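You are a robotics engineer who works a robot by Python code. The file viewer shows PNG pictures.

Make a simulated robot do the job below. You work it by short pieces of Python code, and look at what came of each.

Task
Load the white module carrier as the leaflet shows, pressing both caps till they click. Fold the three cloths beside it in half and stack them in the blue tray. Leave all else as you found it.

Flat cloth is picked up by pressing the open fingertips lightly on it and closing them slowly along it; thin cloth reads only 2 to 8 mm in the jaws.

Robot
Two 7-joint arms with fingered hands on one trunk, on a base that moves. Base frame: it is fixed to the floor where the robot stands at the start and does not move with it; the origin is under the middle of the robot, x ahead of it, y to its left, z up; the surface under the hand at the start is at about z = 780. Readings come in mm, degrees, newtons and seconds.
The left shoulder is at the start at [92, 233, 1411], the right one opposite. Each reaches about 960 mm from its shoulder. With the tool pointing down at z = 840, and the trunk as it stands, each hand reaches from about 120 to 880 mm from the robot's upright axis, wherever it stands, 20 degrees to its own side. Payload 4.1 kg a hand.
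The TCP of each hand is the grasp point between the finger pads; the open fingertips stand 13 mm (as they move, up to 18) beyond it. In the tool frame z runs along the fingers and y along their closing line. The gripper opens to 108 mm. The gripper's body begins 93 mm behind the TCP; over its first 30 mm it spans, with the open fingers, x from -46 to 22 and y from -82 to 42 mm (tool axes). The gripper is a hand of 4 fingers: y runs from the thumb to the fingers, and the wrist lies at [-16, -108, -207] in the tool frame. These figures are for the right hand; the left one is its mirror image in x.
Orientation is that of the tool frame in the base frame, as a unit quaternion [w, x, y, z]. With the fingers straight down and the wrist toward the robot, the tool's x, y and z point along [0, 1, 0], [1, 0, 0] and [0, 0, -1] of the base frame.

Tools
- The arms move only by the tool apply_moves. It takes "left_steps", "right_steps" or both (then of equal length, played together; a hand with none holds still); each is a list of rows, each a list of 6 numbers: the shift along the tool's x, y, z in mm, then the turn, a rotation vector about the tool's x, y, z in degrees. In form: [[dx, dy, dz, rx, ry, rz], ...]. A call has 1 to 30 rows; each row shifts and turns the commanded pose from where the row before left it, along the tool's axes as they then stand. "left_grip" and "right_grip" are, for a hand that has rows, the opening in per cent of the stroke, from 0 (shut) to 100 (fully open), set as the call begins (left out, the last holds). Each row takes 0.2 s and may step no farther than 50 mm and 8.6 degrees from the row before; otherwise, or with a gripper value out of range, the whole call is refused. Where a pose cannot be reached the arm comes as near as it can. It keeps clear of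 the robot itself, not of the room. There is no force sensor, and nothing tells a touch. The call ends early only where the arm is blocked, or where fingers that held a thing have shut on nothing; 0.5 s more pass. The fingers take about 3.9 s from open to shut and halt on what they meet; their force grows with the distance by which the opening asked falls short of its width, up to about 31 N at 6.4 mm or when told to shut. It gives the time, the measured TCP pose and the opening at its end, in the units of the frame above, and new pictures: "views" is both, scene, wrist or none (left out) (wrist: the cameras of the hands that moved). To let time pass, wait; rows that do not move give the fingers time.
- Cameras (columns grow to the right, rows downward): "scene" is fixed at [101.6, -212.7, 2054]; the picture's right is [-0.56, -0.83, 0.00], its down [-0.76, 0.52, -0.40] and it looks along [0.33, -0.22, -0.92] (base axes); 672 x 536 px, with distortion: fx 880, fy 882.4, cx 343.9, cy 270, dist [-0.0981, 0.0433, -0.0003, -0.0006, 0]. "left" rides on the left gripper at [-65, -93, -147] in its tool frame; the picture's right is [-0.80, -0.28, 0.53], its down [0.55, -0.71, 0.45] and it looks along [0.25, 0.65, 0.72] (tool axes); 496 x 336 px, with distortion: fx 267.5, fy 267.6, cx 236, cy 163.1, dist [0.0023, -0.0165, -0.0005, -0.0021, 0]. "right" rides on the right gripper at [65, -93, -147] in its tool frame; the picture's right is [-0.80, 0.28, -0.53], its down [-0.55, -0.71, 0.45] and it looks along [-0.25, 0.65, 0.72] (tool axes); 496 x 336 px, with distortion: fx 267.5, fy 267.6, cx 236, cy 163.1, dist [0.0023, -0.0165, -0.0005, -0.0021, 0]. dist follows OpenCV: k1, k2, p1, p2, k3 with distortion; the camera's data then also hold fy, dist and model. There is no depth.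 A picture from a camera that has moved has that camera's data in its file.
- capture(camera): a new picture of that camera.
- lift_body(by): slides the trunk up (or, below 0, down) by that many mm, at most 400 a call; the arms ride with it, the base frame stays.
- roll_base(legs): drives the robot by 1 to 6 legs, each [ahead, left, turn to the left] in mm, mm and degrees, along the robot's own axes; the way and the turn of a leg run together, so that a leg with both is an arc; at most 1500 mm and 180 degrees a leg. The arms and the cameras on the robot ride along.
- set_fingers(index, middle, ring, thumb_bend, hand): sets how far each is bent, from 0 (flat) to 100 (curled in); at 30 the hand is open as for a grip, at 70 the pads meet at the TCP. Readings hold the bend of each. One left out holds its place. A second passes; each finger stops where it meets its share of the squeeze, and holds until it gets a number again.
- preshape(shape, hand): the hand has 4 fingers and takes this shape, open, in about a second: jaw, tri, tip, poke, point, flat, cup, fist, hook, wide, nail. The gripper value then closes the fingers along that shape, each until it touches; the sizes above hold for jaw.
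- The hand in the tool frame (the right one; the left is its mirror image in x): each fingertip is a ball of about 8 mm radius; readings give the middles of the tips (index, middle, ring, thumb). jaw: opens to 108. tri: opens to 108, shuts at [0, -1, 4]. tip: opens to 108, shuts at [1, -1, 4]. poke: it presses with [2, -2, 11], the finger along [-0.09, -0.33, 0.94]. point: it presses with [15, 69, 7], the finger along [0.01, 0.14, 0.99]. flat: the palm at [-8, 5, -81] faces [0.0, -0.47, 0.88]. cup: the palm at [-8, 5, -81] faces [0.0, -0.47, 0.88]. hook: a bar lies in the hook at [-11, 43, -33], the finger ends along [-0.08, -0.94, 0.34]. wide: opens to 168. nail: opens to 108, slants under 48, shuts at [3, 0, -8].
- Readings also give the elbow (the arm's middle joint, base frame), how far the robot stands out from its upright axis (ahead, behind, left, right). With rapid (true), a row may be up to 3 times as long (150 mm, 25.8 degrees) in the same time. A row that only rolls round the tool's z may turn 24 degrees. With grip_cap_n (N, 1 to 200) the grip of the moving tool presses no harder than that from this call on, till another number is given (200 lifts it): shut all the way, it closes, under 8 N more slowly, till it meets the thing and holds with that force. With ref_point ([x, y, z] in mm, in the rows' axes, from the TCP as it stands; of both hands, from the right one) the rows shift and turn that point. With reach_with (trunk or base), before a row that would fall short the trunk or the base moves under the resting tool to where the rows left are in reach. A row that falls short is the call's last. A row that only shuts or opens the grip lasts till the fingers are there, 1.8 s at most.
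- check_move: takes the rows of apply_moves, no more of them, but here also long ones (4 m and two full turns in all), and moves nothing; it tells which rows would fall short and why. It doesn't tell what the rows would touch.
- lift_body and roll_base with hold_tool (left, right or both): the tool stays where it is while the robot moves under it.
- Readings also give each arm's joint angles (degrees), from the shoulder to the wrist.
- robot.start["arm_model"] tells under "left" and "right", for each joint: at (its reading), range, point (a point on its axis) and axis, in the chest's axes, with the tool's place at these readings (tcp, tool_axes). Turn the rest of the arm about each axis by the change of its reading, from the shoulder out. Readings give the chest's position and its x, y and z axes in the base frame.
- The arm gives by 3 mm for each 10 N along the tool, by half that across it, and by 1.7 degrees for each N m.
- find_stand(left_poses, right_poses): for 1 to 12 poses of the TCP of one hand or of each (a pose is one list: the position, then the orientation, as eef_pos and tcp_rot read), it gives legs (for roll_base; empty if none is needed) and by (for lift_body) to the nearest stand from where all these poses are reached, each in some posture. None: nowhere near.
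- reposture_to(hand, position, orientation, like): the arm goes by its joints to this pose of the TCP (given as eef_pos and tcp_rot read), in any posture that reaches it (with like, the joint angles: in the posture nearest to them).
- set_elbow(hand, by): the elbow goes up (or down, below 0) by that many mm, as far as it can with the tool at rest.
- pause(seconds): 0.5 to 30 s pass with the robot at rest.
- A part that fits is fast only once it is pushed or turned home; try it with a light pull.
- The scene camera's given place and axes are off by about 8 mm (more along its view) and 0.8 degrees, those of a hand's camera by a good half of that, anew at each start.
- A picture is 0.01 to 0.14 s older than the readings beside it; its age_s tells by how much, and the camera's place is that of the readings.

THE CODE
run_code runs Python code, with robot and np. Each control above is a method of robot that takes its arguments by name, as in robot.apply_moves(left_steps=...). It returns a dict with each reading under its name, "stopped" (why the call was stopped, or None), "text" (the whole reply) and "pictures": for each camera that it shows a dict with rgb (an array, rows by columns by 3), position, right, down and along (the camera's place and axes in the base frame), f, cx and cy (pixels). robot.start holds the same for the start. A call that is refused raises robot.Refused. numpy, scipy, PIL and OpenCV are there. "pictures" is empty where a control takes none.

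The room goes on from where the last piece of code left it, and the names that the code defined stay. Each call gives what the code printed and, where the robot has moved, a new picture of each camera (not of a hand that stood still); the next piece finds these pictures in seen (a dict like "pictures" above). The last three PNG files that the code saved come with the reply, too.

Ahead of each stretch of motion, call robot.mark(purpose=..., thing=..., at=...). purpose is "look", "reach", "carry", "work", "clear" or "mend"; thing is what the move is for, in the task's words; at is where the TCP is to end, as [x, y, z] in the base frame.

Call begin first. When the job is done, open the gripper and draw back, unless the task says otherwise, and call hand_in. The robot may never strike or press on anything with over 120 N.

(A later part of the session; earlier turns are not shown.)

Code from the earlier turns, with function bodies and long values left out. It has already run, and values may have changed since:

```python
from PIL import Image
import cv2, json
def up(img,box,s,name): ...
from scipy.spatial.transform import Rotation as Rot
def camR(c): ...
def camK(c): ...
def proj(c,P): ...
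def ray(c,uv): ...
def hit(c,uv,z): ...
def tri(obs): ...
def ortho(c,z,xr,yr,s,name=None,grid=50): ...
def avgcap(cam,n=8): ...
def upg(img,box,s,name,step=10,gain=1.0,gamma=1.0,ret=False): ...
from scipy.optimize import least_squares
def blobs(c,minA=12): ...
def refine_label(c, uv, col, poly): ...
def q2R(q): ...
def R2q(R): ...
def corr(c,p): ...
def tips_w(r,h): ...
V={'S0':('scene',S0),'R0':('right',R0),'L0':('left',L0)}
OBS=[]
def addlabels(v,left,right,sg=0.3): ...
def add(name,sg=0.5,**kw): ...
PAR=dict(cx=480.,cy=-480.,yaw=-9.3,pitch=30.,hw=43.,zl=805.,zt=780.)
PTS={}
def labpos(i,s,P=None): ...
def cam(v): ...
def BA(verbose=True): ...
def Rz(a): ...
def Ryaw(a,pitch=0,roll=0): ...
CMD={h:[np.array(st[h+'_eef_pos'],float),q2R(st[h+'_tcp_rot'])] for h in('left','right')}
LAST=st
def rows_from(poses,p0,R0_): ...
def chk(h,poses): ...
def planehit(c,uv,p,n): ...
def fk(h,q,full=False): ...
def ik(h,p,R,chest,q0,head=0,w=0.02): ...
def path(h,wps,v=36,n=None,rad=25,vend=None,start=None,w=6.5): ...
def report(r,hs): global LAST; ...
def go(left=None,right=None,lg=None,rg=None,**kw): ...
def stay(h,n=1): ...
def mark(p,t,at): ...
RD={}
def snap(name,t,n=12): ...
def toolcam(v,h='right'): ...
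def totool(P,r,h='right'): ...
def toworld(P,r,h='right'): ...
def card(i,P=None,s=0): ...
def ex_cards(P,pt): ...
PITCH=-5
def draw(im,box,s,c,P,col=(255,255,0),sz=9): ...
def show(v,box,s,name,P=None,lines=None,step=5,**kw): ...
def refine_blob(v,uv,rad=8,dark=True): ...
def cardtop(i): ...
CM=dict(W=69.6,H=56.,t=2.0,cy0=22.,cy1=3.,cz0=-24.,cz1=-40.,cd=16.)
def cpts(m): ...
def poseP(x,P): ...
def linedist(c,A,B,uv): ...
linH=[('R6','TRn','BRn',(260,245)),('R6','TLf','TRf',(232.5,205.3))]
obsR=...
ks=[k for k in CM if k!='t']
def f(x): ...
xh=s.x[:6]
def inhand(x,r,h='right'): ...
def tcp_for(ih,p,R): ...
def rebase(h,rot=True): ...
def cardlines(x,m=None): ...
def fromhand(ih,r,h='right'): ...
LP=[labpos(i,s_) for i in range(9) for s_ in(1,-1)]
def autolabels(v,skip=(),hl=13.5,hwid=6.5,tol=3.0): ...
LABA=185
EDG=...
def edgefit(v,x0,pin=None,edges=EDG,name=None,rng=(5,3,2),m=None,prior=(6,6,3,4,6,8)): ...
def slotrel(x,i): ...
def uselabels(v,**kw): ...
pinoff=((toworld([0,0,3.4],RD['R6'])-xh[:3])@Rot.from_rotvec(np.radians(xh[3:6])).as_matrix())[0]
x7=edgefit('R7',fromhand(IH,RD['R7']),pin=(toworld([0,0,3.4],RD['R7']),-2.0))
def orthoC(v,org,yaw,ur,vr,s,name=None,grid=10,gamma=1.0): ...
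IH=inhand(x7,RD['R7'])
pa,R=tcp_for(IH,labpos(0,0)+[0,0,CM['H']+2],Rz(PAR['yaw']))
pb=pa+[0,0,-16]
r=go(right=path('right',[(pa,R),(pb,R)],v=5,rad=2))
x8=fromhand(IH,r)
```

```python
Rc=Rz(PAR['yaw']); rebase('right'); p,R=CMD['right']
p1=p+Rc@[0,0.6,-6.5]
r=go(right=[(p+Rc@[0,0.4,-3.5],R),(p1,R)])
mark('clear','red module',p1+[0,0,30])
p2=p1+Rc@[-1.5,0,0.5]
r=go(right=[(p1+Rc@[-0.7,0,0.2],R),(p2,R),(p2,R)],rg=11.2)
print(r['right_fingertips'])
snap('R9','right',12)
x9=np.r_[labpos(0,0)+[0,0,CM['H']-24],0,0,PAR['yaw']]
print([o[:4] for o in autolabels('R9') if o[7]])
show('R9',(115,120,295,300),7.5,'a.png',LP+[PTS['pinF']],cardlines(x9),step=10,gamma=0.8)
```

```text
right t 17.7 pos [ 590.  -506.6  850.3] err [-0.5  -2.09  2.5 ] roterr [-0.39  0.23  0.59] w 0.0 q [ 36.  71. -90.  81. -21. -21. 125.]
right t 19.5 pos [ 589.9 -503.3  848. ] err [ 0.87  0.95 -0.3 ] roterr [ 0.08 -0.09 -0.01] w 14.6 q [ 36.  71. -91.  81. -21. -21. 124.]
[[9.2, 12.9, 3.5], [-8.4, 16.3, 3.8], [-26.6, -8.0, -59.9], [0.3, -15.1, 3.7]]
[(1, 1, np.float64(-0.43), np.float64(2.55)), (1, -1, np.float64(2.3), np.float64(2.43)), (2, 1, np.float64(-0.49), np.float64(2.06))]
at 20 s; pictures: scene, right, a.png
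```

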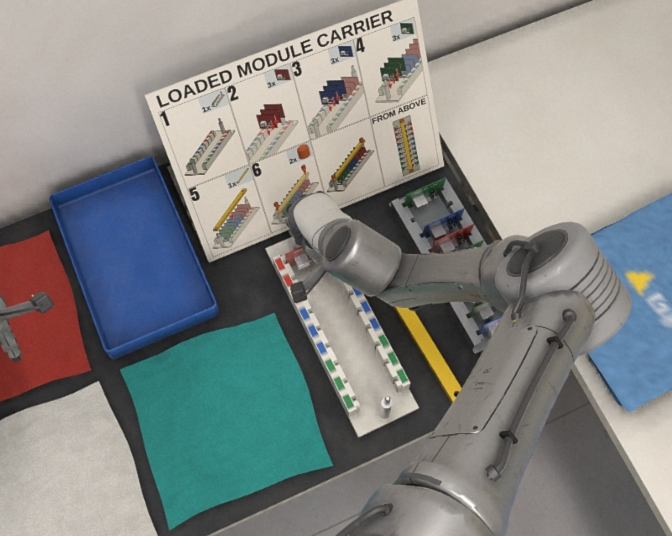

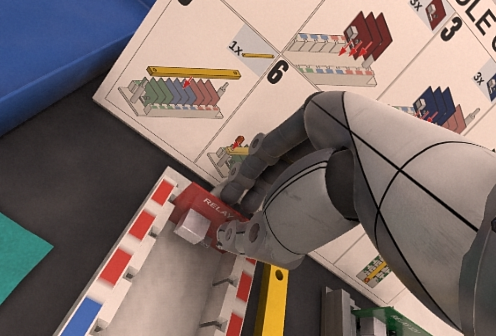

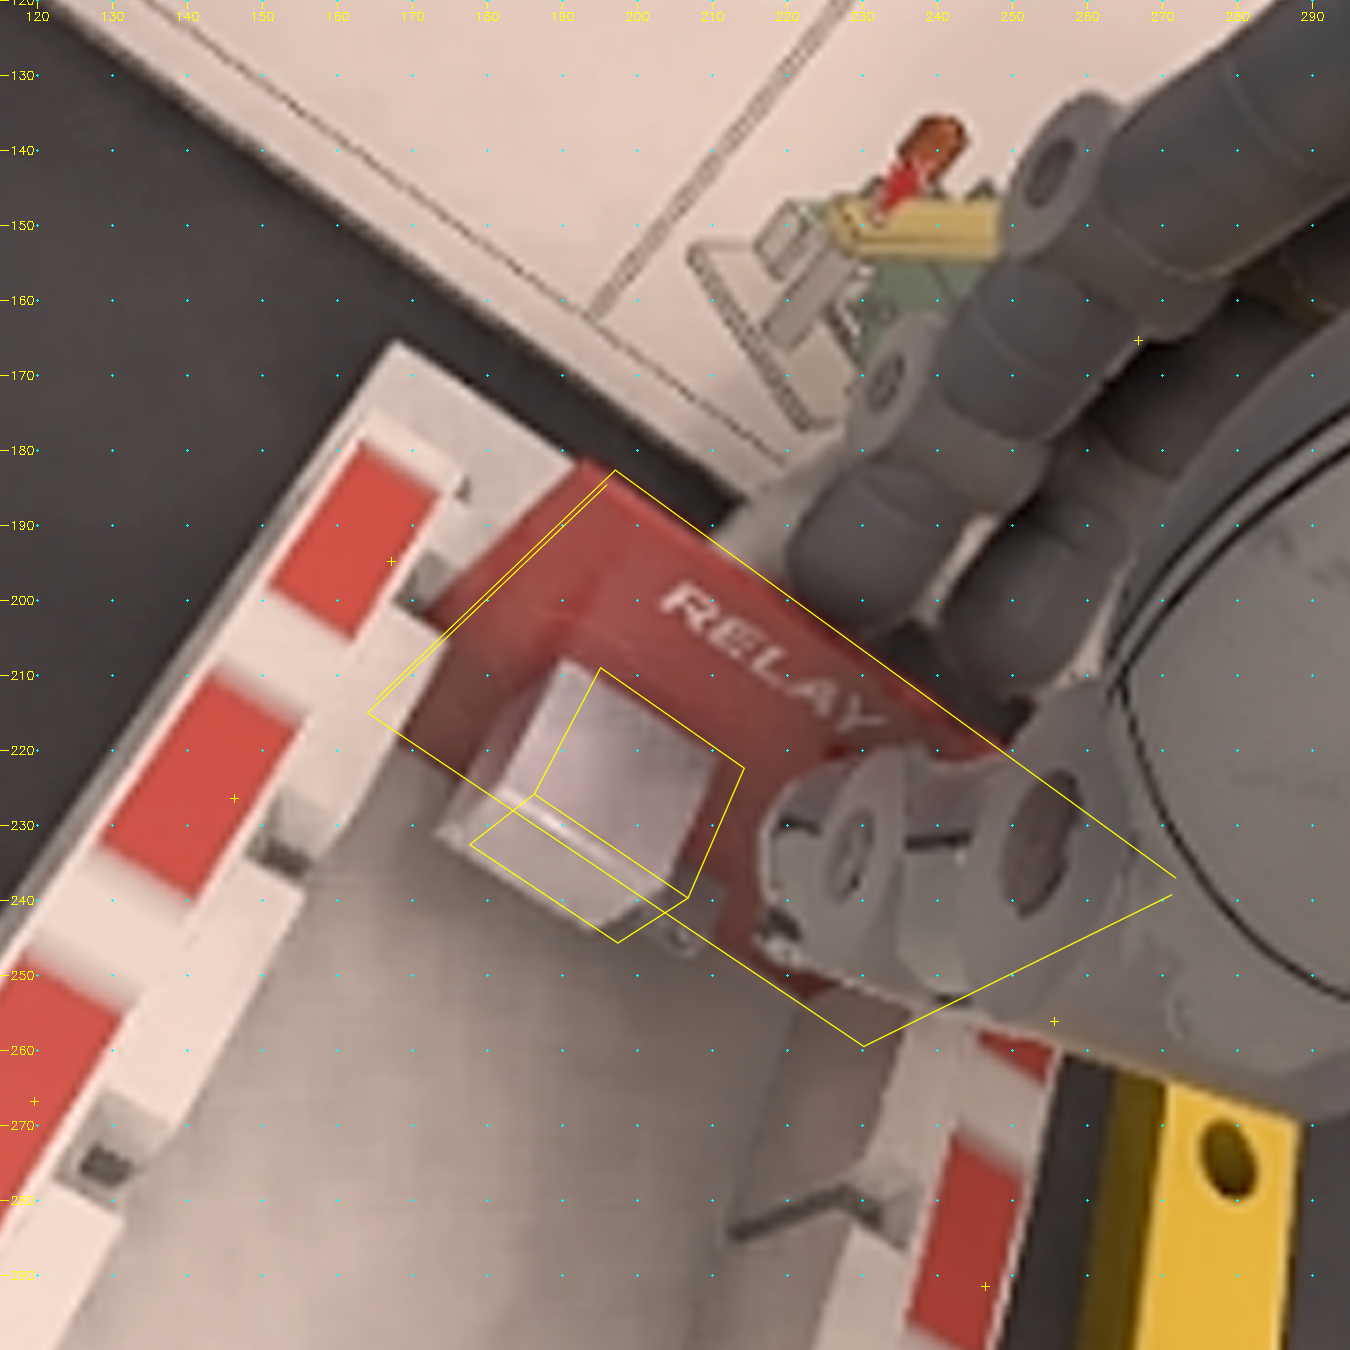

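```python
def grasp_pose(i,du=-2.6,dv=-0.5,dz=0,dyaw=2):
    return cardtop(i)+Rz(PAR['ryaw'])@[du,dv,dz],Ryaw(PAR['ryaw']+dyaw,PITCH)
mark('reach','red module',cardtop(3))
rebase('right'); p,R=CMD['right']
g,Rg=grasp_pose(3,dz=3)
r=go(right=path('right',[(p+[-2,0,42],R),(g+[0,0,42],Rg),(g,Rg)],v=30,rad=22),rg=11.2)
print(r['right_fingertips'])
snap('R10','right',12); snap('S10','scene')
CP=[PTS['c%d%s'%(i,s)] for i in range(9) for s in 'LR']
show('R10',(115,120,295,300),7.5,'a.png',np.r_[CP,tips_w(r,'right')],step=10,gamma=0.7)
def fitcarrier(views,skip=(),iters=4,pr=True):
    for it in range(iters):
        ob=[]
        for v in views:
            L=autolabels(v,skip=skip,tol=6,hwid=6.5 if it else 9)
            ob+=[(v,o) for o in L if (o[7] or (it<2 and 120<o[4]<260))]
        if len(ob)<3: print('few labels',len(ob)); return
        def f(x):
            P=dict(PAR,cx=x[0],cy=x[1],yaw=x[2]); return np.concatenate([(proj(cam(v),labpos(o[0],o[1],P))-o[8])*(1 if v[0]!='S' else 1.5) for v,o in ob])
        s=least_squares(f,[PAR['cx'],PAR['cy'],PAR['yaw']],loss='soft_l1',f_scale=0.4); PAR.update(cx=s.x[0],cy=s.x[1],yaw=s.x[2])
    if pr: print('carrier',s.x,'n',len(ob),'rms',np.sqrt((s.fun**2).mean()).round(2))
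PAR0=dict(PAR)
fitcarrier(['S0']); 
fitcarrier(['S10'])
LP=[labpos(i,s_) for i in range(9) for s_ in(1,-1)]
x9=np.r_[labpos(0,0)+[0,0,CM['H']-24],0,0,PAR['yaw']]
show('S10',(255,200,435,445),5,'b.png',LP,cardlines(x9),step=10)
```

```text
right t 22.9 pos [ 480.6 -698.7  851.5] err [-0.93 -0.77  0.39] roterr [ 0.12 -0.23 -0.02] w 13.1 q [ -1.  69. -37.  60. -33.  13. 108.]
[[9.2, 12.9, 3.5], [-8.3, 14.0, 3.6], [-26.6, -8.0, -59.9], [0.3, -15.1, 3.7]]
few labels 0
few labels 1
at 23 s; pictures: scene, right, a.png, b.png
```

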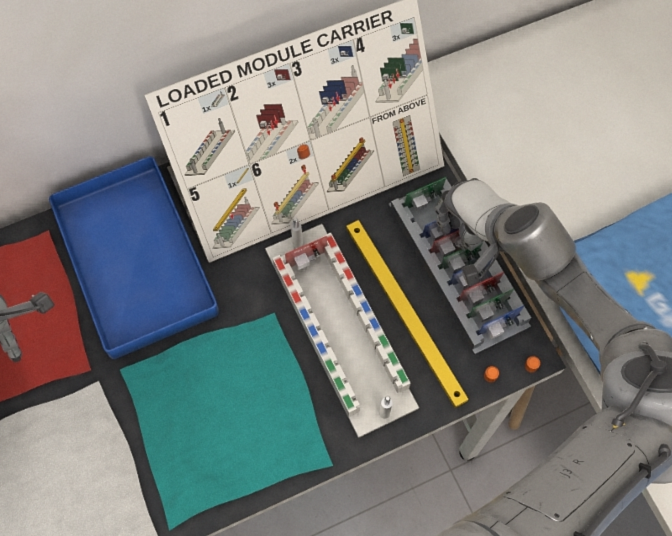

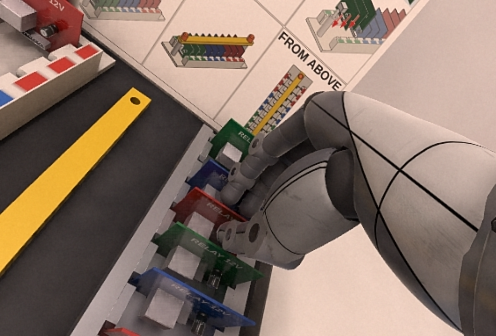

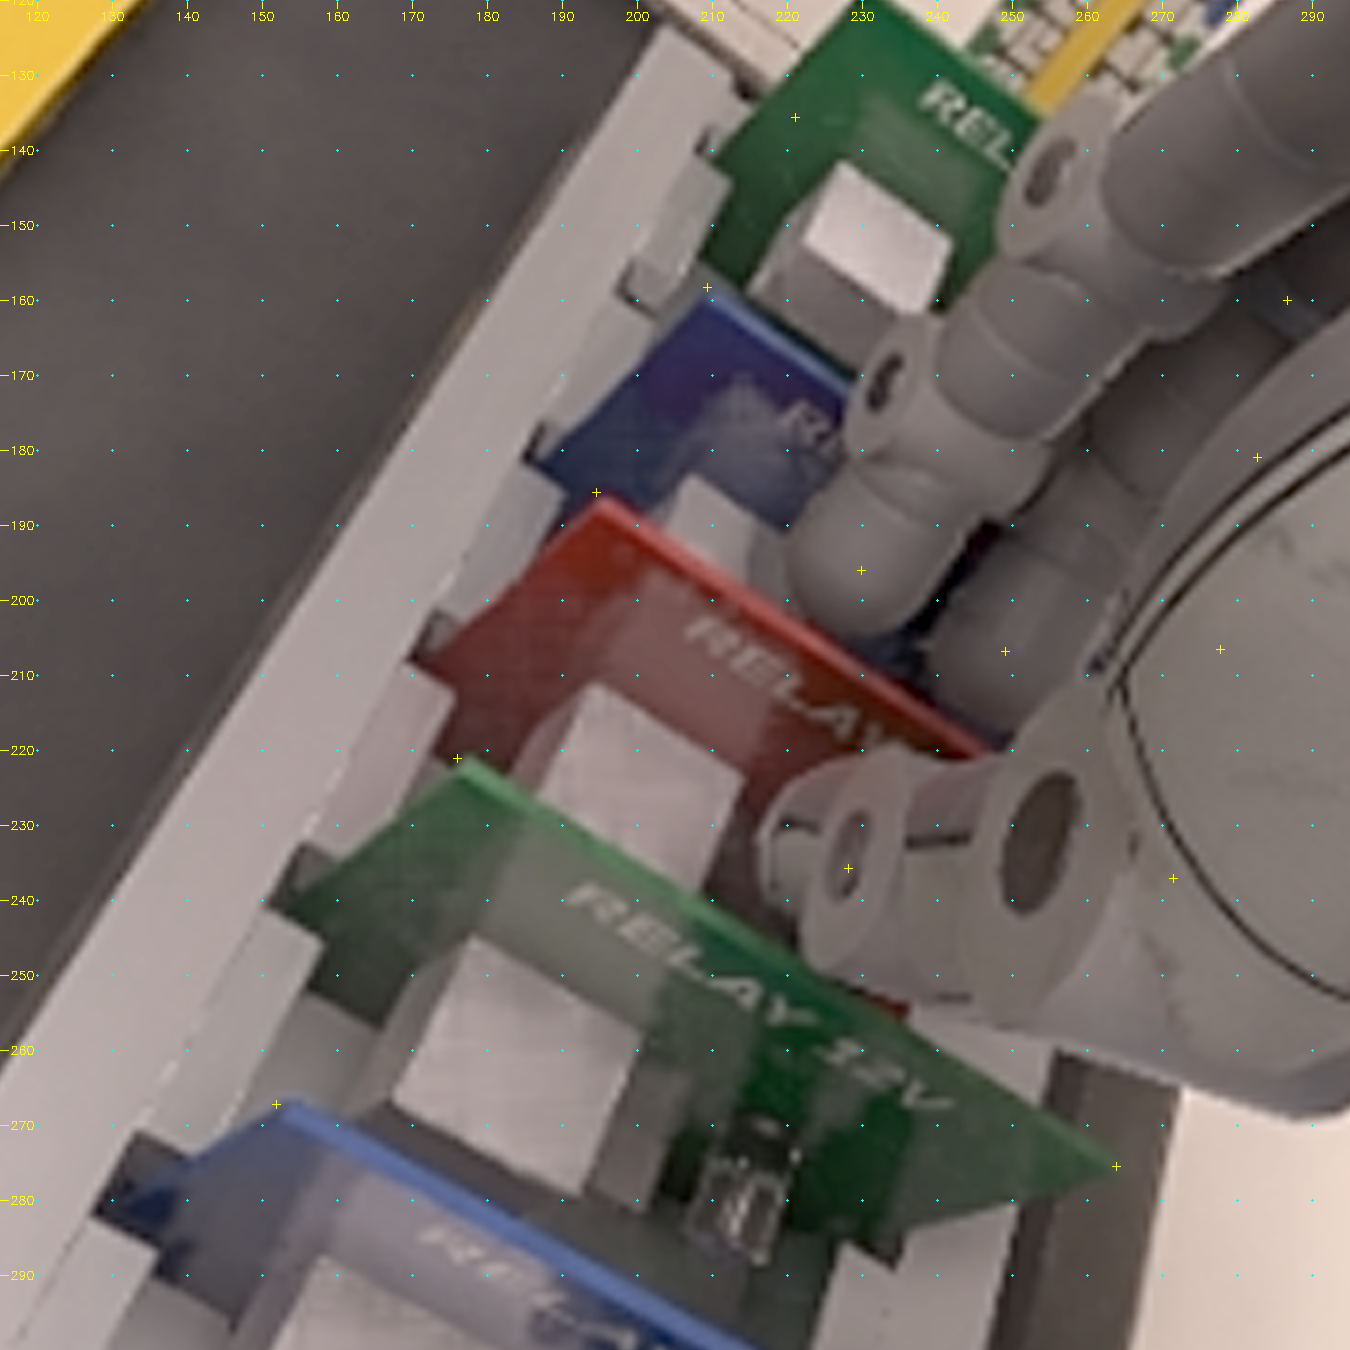

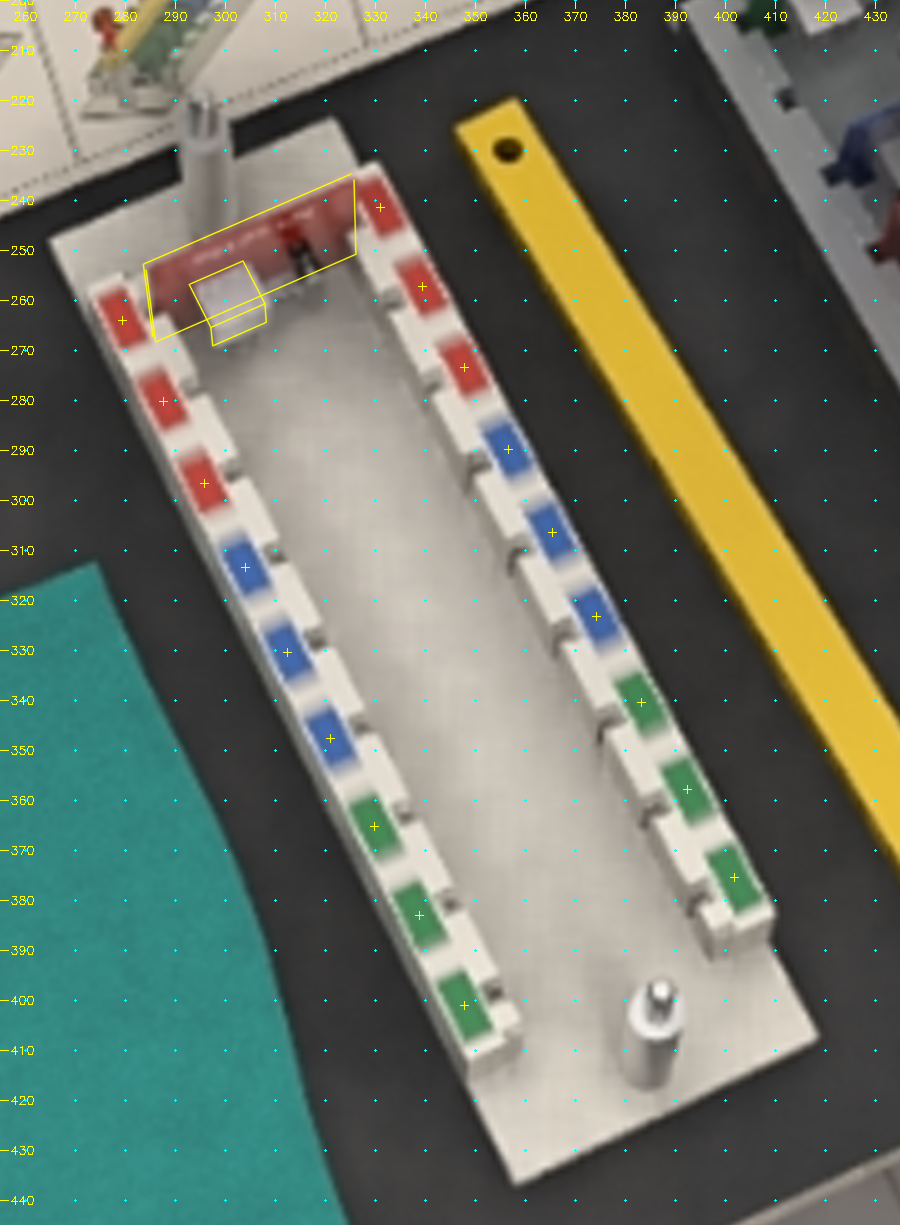

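```python
def fitcarrier(views,skip=(),iters=4,pr=True):
    for it in range(iters):
        ob=[]
        for v in views:
            L=autolabels(v,skip=skip,tol=6,hwid=6.5 if it else 9)
            sc=V[v][0]=='scene'
            ob+=[(v,o) for o in L if (o[7] or ((it<2 or sc) and 150<o[4]<235 and o[5]<6.4 and o[6]<3.3))]
        if len(ob)<3: print('few labels',len(ob)); return
        def f(x):
            P=dict(PAR,cx=x[0],cy=x[1],yaw=x[2]); return np.concatenate([(proj(cam(v),labpos(o[0],o[1],P))-o[8]) for v,o in ob])
        s=least_squares(f,[PAR['cx'],PAR['cy'],PAR['yaw']],loss='soft_l1',f_scale=0.3); PAR.update(cx=s.x[0],cy=s.x[1],yaw=s.x[2])
    if pr: print('carrier',s.x,'n',len(ob),'rms',np.sqrt((s.fun**2).mean()).round(2))
PARn=dict(PAR); PAR.update(PAR0); fitcarrier(['S0']); PAR.update(PARn); fitcarrier(['S10'])
IH0=IH
def pick(i,slot,colour,zg=0.7,sink=2.0,ih=None):
    rebase('right'); g,Rg=grasp_pose(i,dz=zg)
    go(right=[((CMD['right'][0]+g)/2,Rg),(g,Rg)])
    r=go(right=[(g+[0,0,-sink*0.3],Rg),(g+[0,0,-sink*0.7],Rg),(g+[0,0,-sink],Rg),(g+[0,0,-sink],Rg),(g+[0,0,-sink],Rg)],rg=0,grip_cap_n=14)
    print(r['right_fingertips'])
    mark('carry',colour+' module',labpos(slot,0)+[0,0,32])
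    p,R=tcp_for(ih or IH0,labpos(slot,0)+[0,0,CM['H']+7],Rz(PAR['yaw']))
    top=912
    r=go(right=path('right',[([g[0],g[1],top+4],Rg),([p[0],p[1],top+4],R),(p,R)],v=30,rad=18))
    print(r['right_fingertips'])
    return r
NV=[10]
def measure(slot,x0=None):
    NV[0]+=1; v='R%d'%NV[0]; snap(v,'right',16); r=RD[v]
    print('labels',[(o[0],o[1],float(o[2]),float(o[3])) for o in autolabels(v) if o[7]])
    x=edgefit(v,fromhand(IH0,r) if x0 is None else x0,pin=(toworld([0,0,3.4],r),-2.0)); print(x,'\n',slotrel(x,slot),totool(x[:3],r))
    show(v,(115,130,295,290),6,'a.png',[labpos(i,s_) for i in range(9) for s_ in(1,-1)],cardlines(x),step=0,gamma=0.8)
    return v,x
r=pick(3,1,'red')
v,x=measure(1)
```

```text
carrier [ 475.5  -481.98  -10.06] n 18 rms 0.07
carrier [ 476.77 -481.33   -8.24] n 18 rms 0.1
right t 23.6 pos [ 482.2 -697.6  848.7] err [ 0.67  0.33 -0.11] roterr [-0.1   0.18 -0.  ] w 13.1 q [ -1.  68. -36.  59. -32.  14. 108.]
right t 25.5 pos [ 482.4 -697.4  847.7] err [0.87 0.53 0.89] roterr [-0.27  0.19 -0.  ] w 0.0 q [ -1.  68. -36.  58. -32.  14. 107.]
[[9.8, 6.5, 5.1], [-10.1, 5.8, 3.7], [-27.6, -6.2, -69.1], [1.3, -6.5, 2.2]]
right t 28.8 pos [ 563.1 -495.4  876. ] err [0.05 0.18 0.63] roterr [-0.07  0.53  0.03] w 0.0 q [ 39.  77. -94.  90. -23. -23. 127.]
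[[9.8, 6.5, 5.1], [-10.1, 5.2, 4.4], [-26.5, -4.4, -70.8], [1.3, -6.5, 2.2]]
labels [(0, 1, 0.16, -0.01), (1, 1, 0.05, -0.09), (2, 1, -0.06, -0.16), (2, -1, -0.11, -0.17), (3, 1, -0.17, -0.2)]
edgefit n 31 inl 29 med 0.12
[ 563.85 -496.75  875.24    0.34   -0.29   -6.24] 
 [[ -2.58  32.32   6.21]
 [ -0.16 -37.19   5.78]
 [ -1.61  -2.78  60.46]] [-1.28  0.77  0.86]
at 29 s; pictures: scene, right, a.png
```

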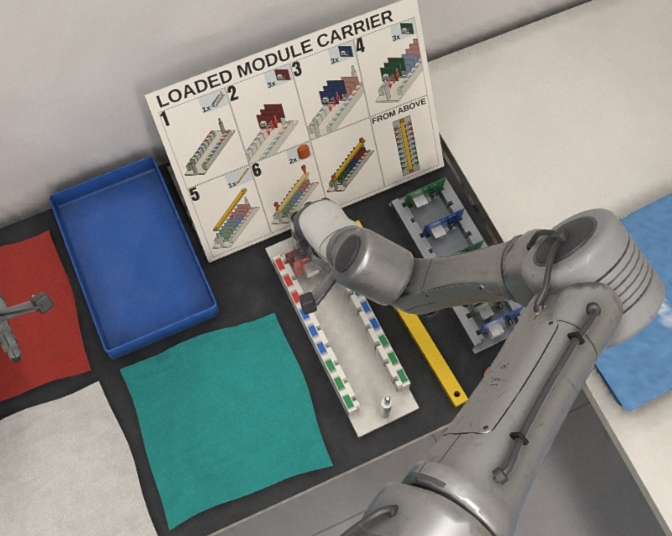

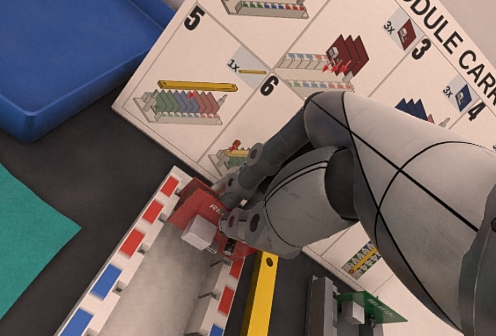

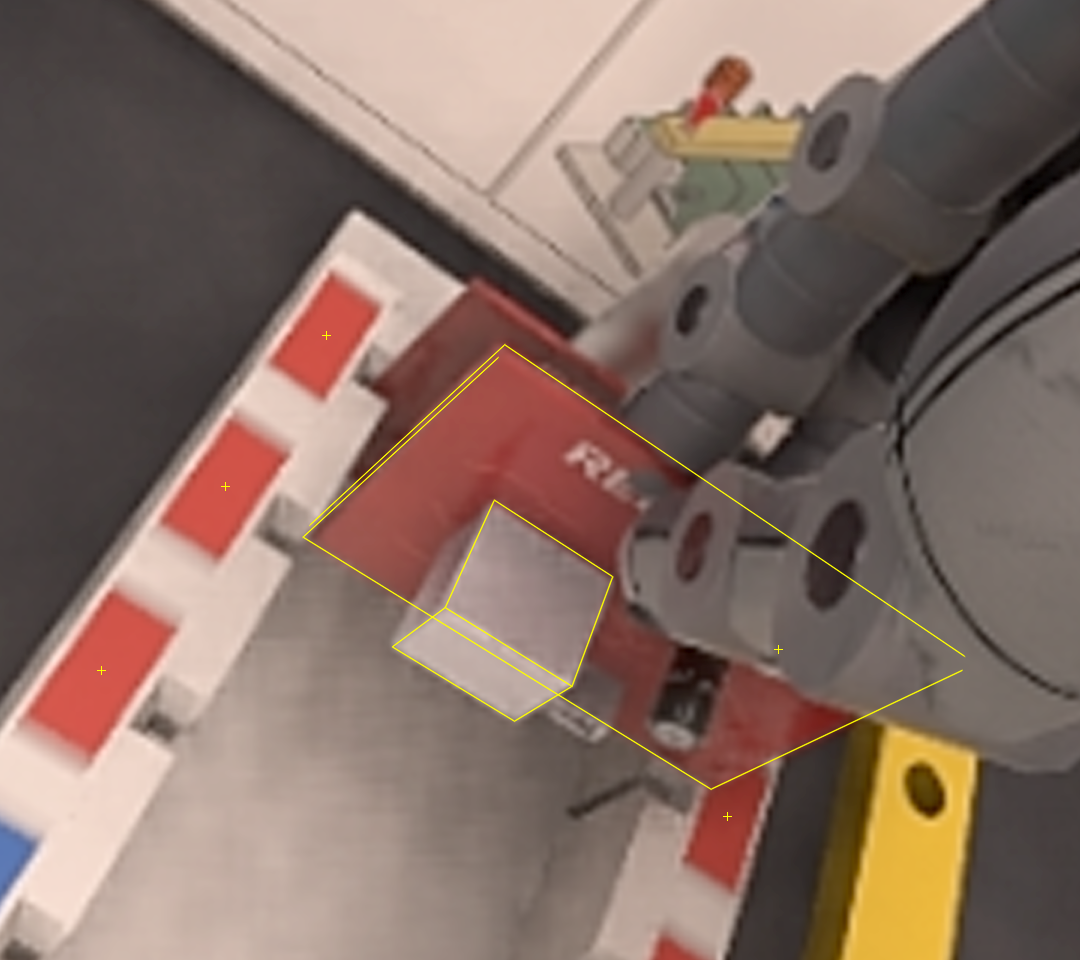

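```python
EDG2=[('TLf','TRf',.04,.28),('TLf','BLf',.08,.5),('a','b',.2,.9),('e','f',.1,.9),('b','d',.4,.9),('d','f',.2,.8),('c','e',.2,.8)]
def insert(v,x,slot,colour,depth=21):
    ih=inhand(x,RD[v]); rebase('right')
    mark('work',colour+' module',labpos(slot,0)+[0,0,CM['H']-depth])
    pa,R=tcp_for(ih,labpos(slot,0)+[0,0,CM['H']+2],Rz(PAR['yaw'])); pb=pa+[0,0,-2-depth]
    r=go(right=path('right',[(pa,R),(pb,R)],v=5.5,rad=2))
    NV[0]+=1; v2='R%d'%NV[0]; snap(v2,'right',10)
    xp=fromhand(ih,r); x2=edgefit(v2,xp,edges=EDG2,prior=(1.5,1.5,1.5,2,2,2)); print('pred',slotrel(xp,slot).ravel(),'\nseen',slotrel(x2,slot).ravel())
    lab=[(o[0],o[1],float(o[2]),float(o[3])) for o in autolabels(v2) if o[7]]; print(lab)
    show(v2,(115,130,295,290),6,'b.png',[labpos(i,s_) for i in range(9) for s_ in(1,-1)],cardlines(xp),step=0,gamma=0.8)
    ok=abs(r['right_eef_pos'][2]-CMD['right'][0][2])<1.5 and np.abs(slotrel(x2,slot)-slotrel(xp,slot)).max()<3.0 and not r['stopped']
    print('ok',ok); return ok
ok=insert(v,x,1,'red')
```

```text
right t 31.1 pos [ 566.2 -491.5  853.1] err [1.05 1.35 4.1 ] roterr [ 0.14 -0.39  0.04] w 0.0 q [ 38.  73. -95.  87. -21. -25. 126.]
edgefit n 10 inl 8 med 0.19
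pred [  0.77  35.89 -17.13   0.67 -33.67 -16.66   0.84   1.48  37.57] 
seen [ -2.83  25.4  -23.02   3.27 -42.23  -7.95   0.89   3.49  37.66]
[(0, 1, 0.14, -0.2), (1, 1, -0.03, -0.26), (1, -1, 0.35, -1.32), (2, 1, -0.09, -0.29), (2, -1, -0.23, -0.33), (3, 1, -0.25, -0.3)]
ok False
at 31 s; pictures: scene, right, b.png
```

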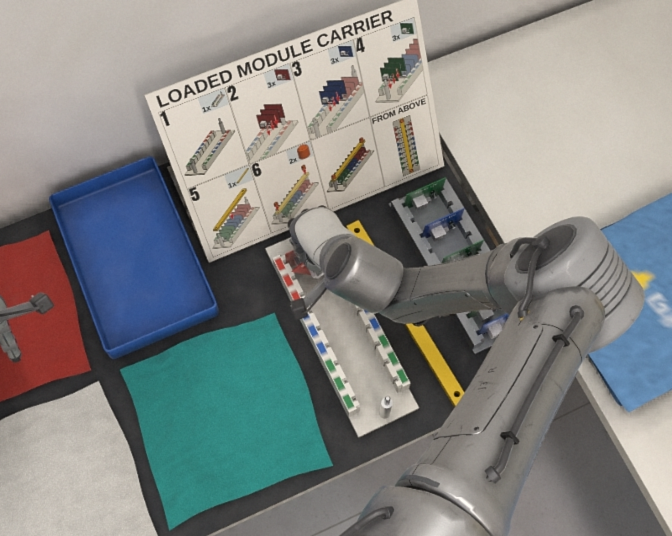

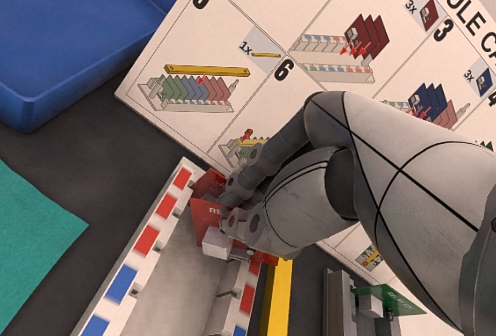

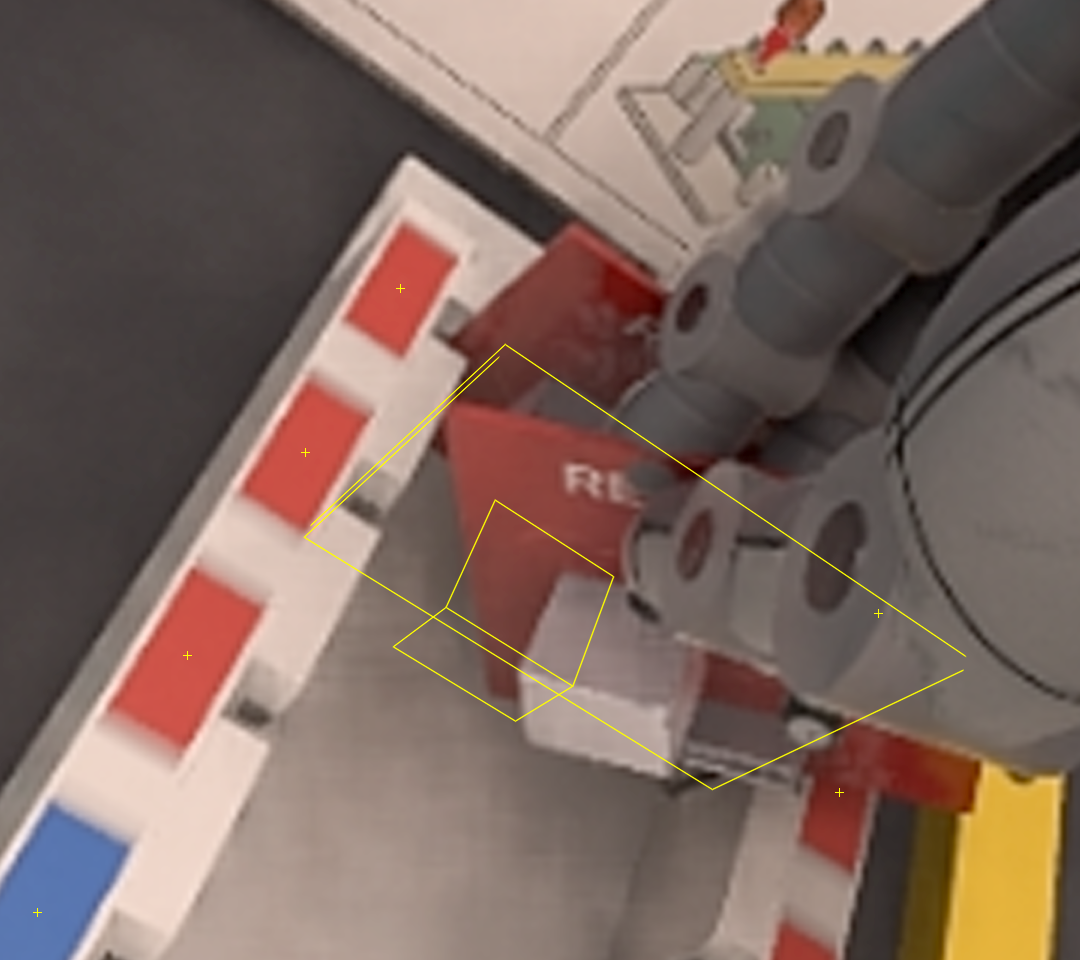

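```python
v2='R%d'%NV[0]; print(v2); snap(v2,'right',24)
show(v2,(170,175,300,285),10,'a.png',None,None,step=5,gamma=0.7)
show(v,(150,170,280,285),10,'b.png',None,None,step=5,gamma=0.7)
print(LAST['right_fingertips'])
snap('S12','scene'); show('S12',(260,215,370,325),10,'c.png',None,None,step=10)
```

```text
R12
[[9.8, 6.5, 5.1], [-8.9, 4.8, 3.8], [-26.5, -4.4, -70.8], [0.8, -7.0, 2.0]]
at 31 s; pictures: a.png, b.png, c.png
```

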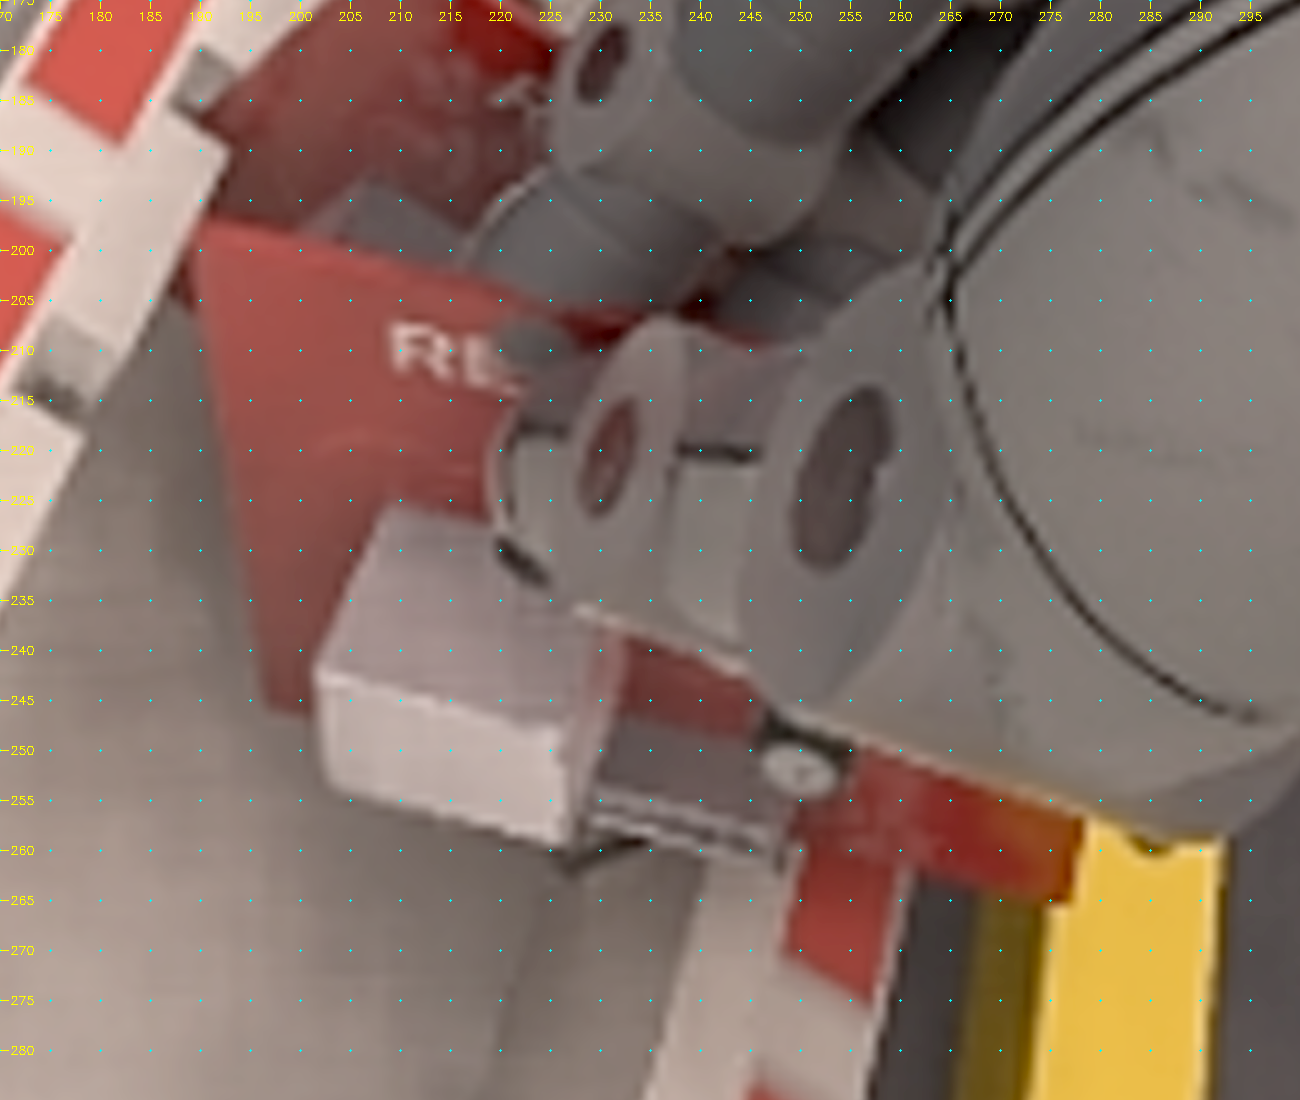

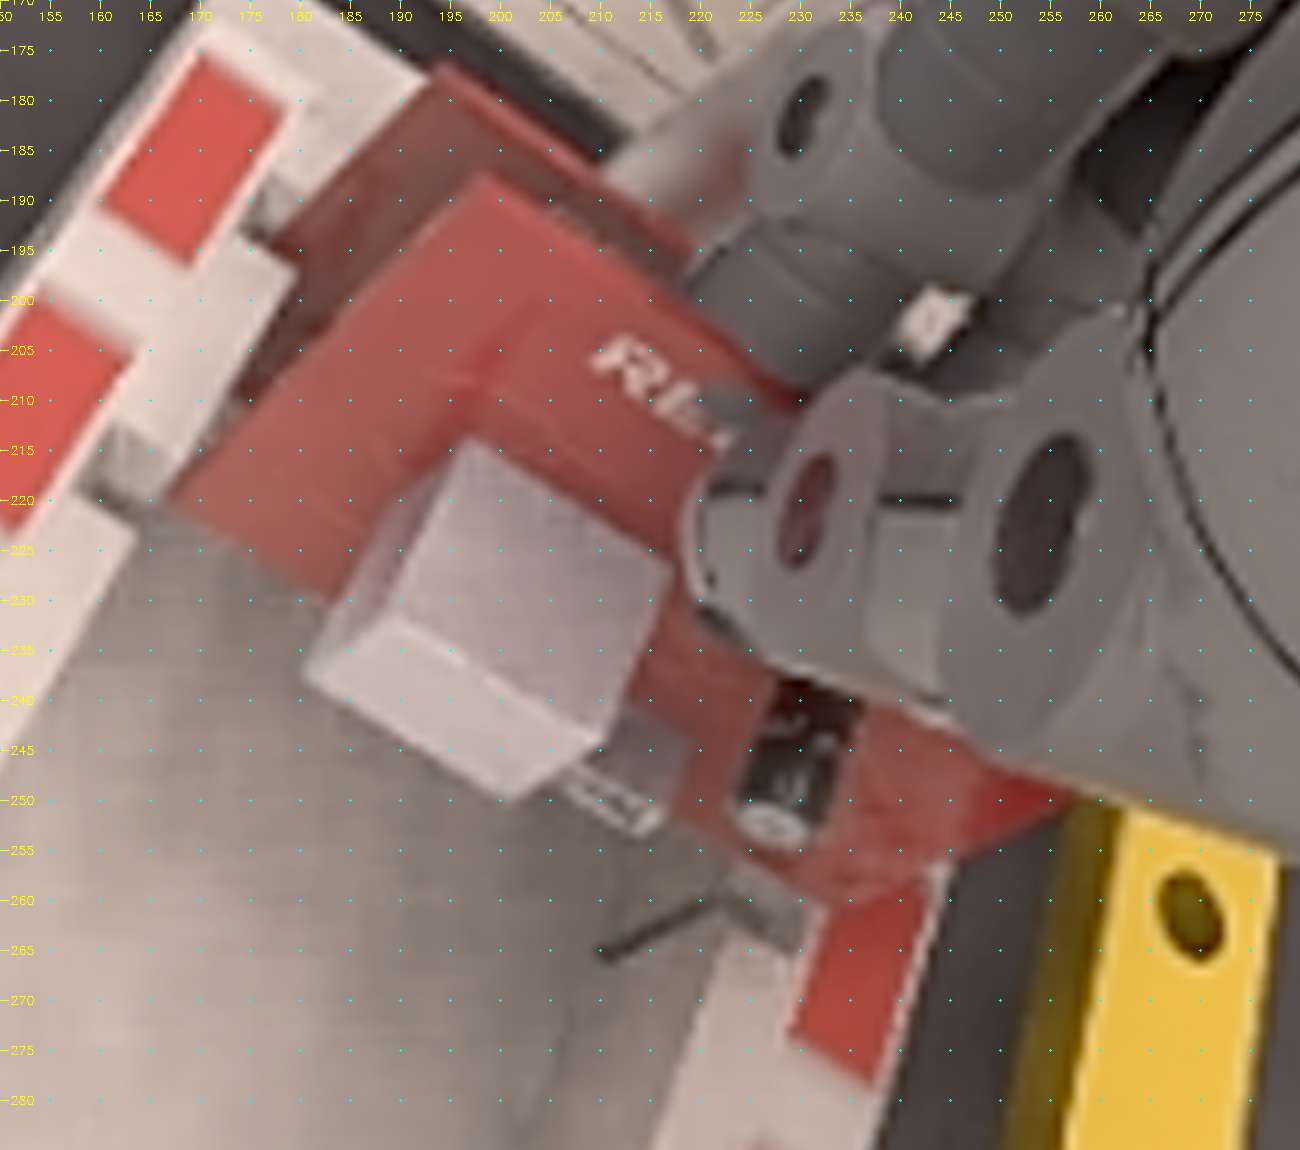

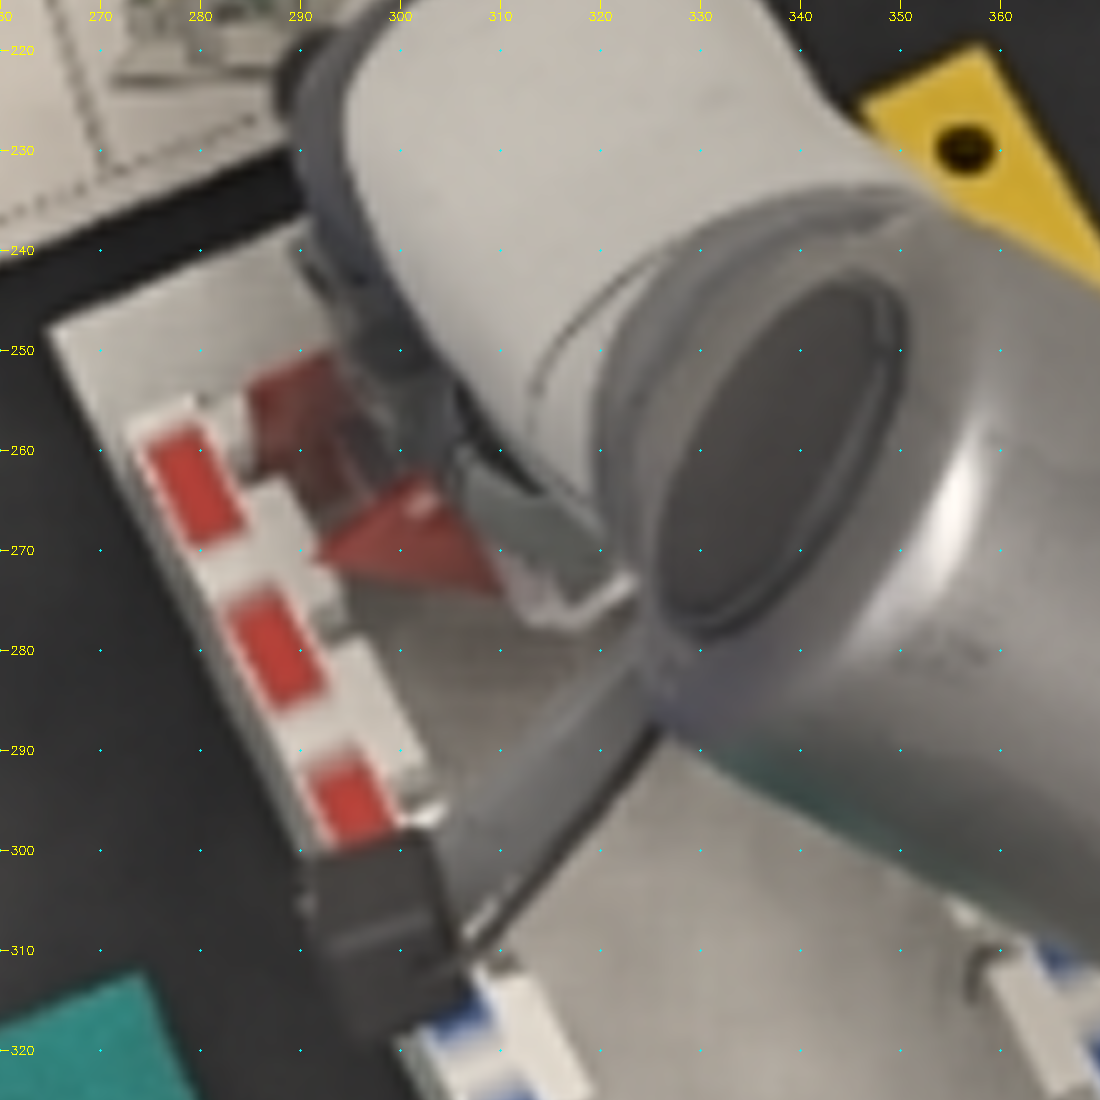

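```python
poses_obs={
 'A':([('R6','TLf',(199,179.7)),('R6','BLn',(166,213.2)),('R6','BRn',(232.3,258.6)),('R6','a',(197,207.3)),('R6','b',(216,220)),('R6','c',(187.2,223.8)),('R6','d',(207.8,238.2)),('R6','e',(178.8,230)),('R6','f',(199,244.8)),('S6','TLf',(415.4,191)),('S6','BLn',(412.7,209.3)),('S6','a',(423.3,197.5)),('S6','e',(426.4,210.5)),('S6','b',(434.7,194.3))],linH,xh,'R6'),
 'B':([('R11','TLf',(198.8,187)),('R11','BLn',(165.7,220)),('R11','a',(197.2,213.3)),('R11','b',(217.3,226.5)),('R11','c',(188.5,231.5)),('R11','d',(210,244)),('R11','e',(180,237.3)),('R11','f',(201,250.6))],[('R11','TRn','BRn',(257,250.2)),('R11','TRn','BRn',(245,256.3)),('R11','TLf','TRf',(229,208.5)),('R11','BLn','BRn',(223,255.3)),('R11','BLn','BRn',(230,259.8))],x,'R11'),
 'C':([('R12','TLf',(189.4,196.4)),('R12','BLn',(196.6,246)),('R12','BRn',(277.2,265.8)),('R12','a',(208.5,225.3)),('R12','c',(201.2,242.3)),('R12','d',(226.3,248.2)),('R12','e',(202.8,254)),('R12','f',(226.8,259.8)),('S12','TLf',(290.8,270.3))],[('R12','TRn','BRn',(278.5,257)),('R12','TLf','TRf',(222,204.2)),('S12','TLn','BLn',(309,275))],np.r_[x[:3]+[0,0,-22],-30,0,-8],'R12')}
def f(X):
    m=dict(CM); m.update(zip(ks,X[24:])); P=cpts(m); r=[]
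    for j,(k_,(ob,ln,_,vv)) in enumerate(poses_obs.items()):
        xx=X[6*j:6*j+6]
        for v_,k,uv in ob: r+=list((proj(cam(v_),poseP(xx,P[k]))-uv)/(0.4 if v_[0]=='R' else 0.6))
        for v_,a,b,uv in ln: r.append(linedist(cam(v_),poseP(xx,P[a]),poseP(xx,P[b]),uv)/0.4)
    for v_,k,uv in obsR: r+=list((proj(cam(v_),poseP(X[18:24],P[k]))-uv)/0.4)
    r+=list((X[18:21]-cardtop(2))/0.3); r+=[X[21]/0.2,X[22]/0.7,(X[23]-PAR['ryaw'])/0.3]
    r.append((m['W']-PAR['cw'])/0.15)
    return r
X0=np.concatenate([p[2] for p in poses_obs.values()]+[np.r_[cardtop(2),0,0,-8],[CM[k] for k in ks]])
s=least_squares(f,X0,loss='soft_l1',f_scale=2); sd=np.sqrt(np.diag(np.linalg.inv(s.jac.T@s.jac)))
m2=dict(CM); m2.update(zip(ks,s.x[24:])); print(m2,sd[24:]); print(np.round(s.fun,1))
for j,(k_,p_) in enumerate(poses_obs.items()):
    xx=s.x[6*j:6*j+6]; r_=RD[p_[3]]; Rm=Rot.from_rotvec(np.radians(xx[3:6])).as_matrix()
    print(k_,xx,sd[6*j:6*j+6],'tool',totool(xx[:3],r_),'tips in card',((tips_w(r_,'right')[[0,1,3]]-xx[:3])@Rm).ravel())
    print(((poseP(xx,[[0,35,-m2['H']],[0,-35,-m2['H']],[0,0,0]])-labpos(1,0))@Rz(PAR['yaw'])).ravel())
xC=s.x[12:18]; xB=s.x[6:12]
show('R12',(160,165,300,285),9,'a.png',None,cardlines(xC,m2),step=0,gamma=0.7)
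```

```text
{'W': np.float64(69.57718210932956), 'H': np.float64(57.8640599658685), 't': 2.0, 'cy0': np.float64(21.311825544048677), 'cy1': np.float64(2.697928453773999), 'cz0': np.float64(-24.930710574269167), 'cz1': np.float64(-39.80806877393593), 'cd': np.float64(15.876716635711437)} [0.13 0.93 0.14 0.16 0.34 0.56 0.14]
[-1.7 -0.2  0.3 -0.4 -1.3  0.1 -0.4 -0.4  1.   2.9  0.  -0.2  0.7  0.2  0.3  1.3 -0.3 -1.4  0.8  0.4  0.6  0.  -0.4 -0.6 -0.5 -0.4 -0.7 -1.5 -0.3 -0.7 -0.8
  0.3  0.4 -0.5  0.2  0.7 -0.1  0.2  0.4 -0.9 -0.   1.2  0.4  1.  -1.  -0.8 -0.4  0.7 -1.6  0.3  0.   0.9  2.2 -0.9  0.2  0.3 -0.3  0.4 -0.5 -0.  -0.  -1.1
 -0.1  0.  -0.3 -1.1 -0.3  0.9  0.5 -1.  -0.8 -0.1 -0.5  0.   0.2  1.  -1.2 -1.3  0.4 -0.7  0.8  0.4  0.4 -0.6  0.7  0.5  0.2  0.6 -0.2  0.5 -0.5  1.3  0.1
 -0.5 -0.6 -0.7  0.2  0.   0.  -0.1 -4.1 -0.2  0.1]
A [ 546.02 -706.55  895.25   -0.34   -1.57  -13.7 ] [0.62 0.43 0.91 0.43 0.63 0.34] tool [ 1.82  3.23 -0.26] tips in card [  4.34   7.17  -4.01   3.91 -10.66  -4.37  -9.69  -1.96  -3.58]
[  15.72 -178.43   22.54    9.05 -248.11   22.72   10.79 -212.97   80.47]
B [ 564.25 -496.65  874.71   -1.15   -1.85   -7.28] [0.71 0.43 1.02 0.42 0.64 0.34] tool [-1.15  1.1   1.42] tips in card [ 5.07 11.24 -3.22  4.75 -8.7  -2.74 -7.64  2.07 -1.29]
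[  0.14  31.35   1.49   1.28 -38.62   2.74  -1.24  -2.63  59.94]
C [ 568.99 -487.31  855.91  -36.91    5.06   -9.39] [0.64 0.46 0.89 0.46 0.74 0.45] tool [ 4.4   2.57 -2.69] tips in card [  4.51   8.85  -2.55   3.93  -7.05 -12.6   -8.63   0.    -7.22]
[ -0.22   0.3  -26.09  -0.95 -55.49  16.18   2.12   7.29  41.13]
at 31 s; pictures: a.png
```

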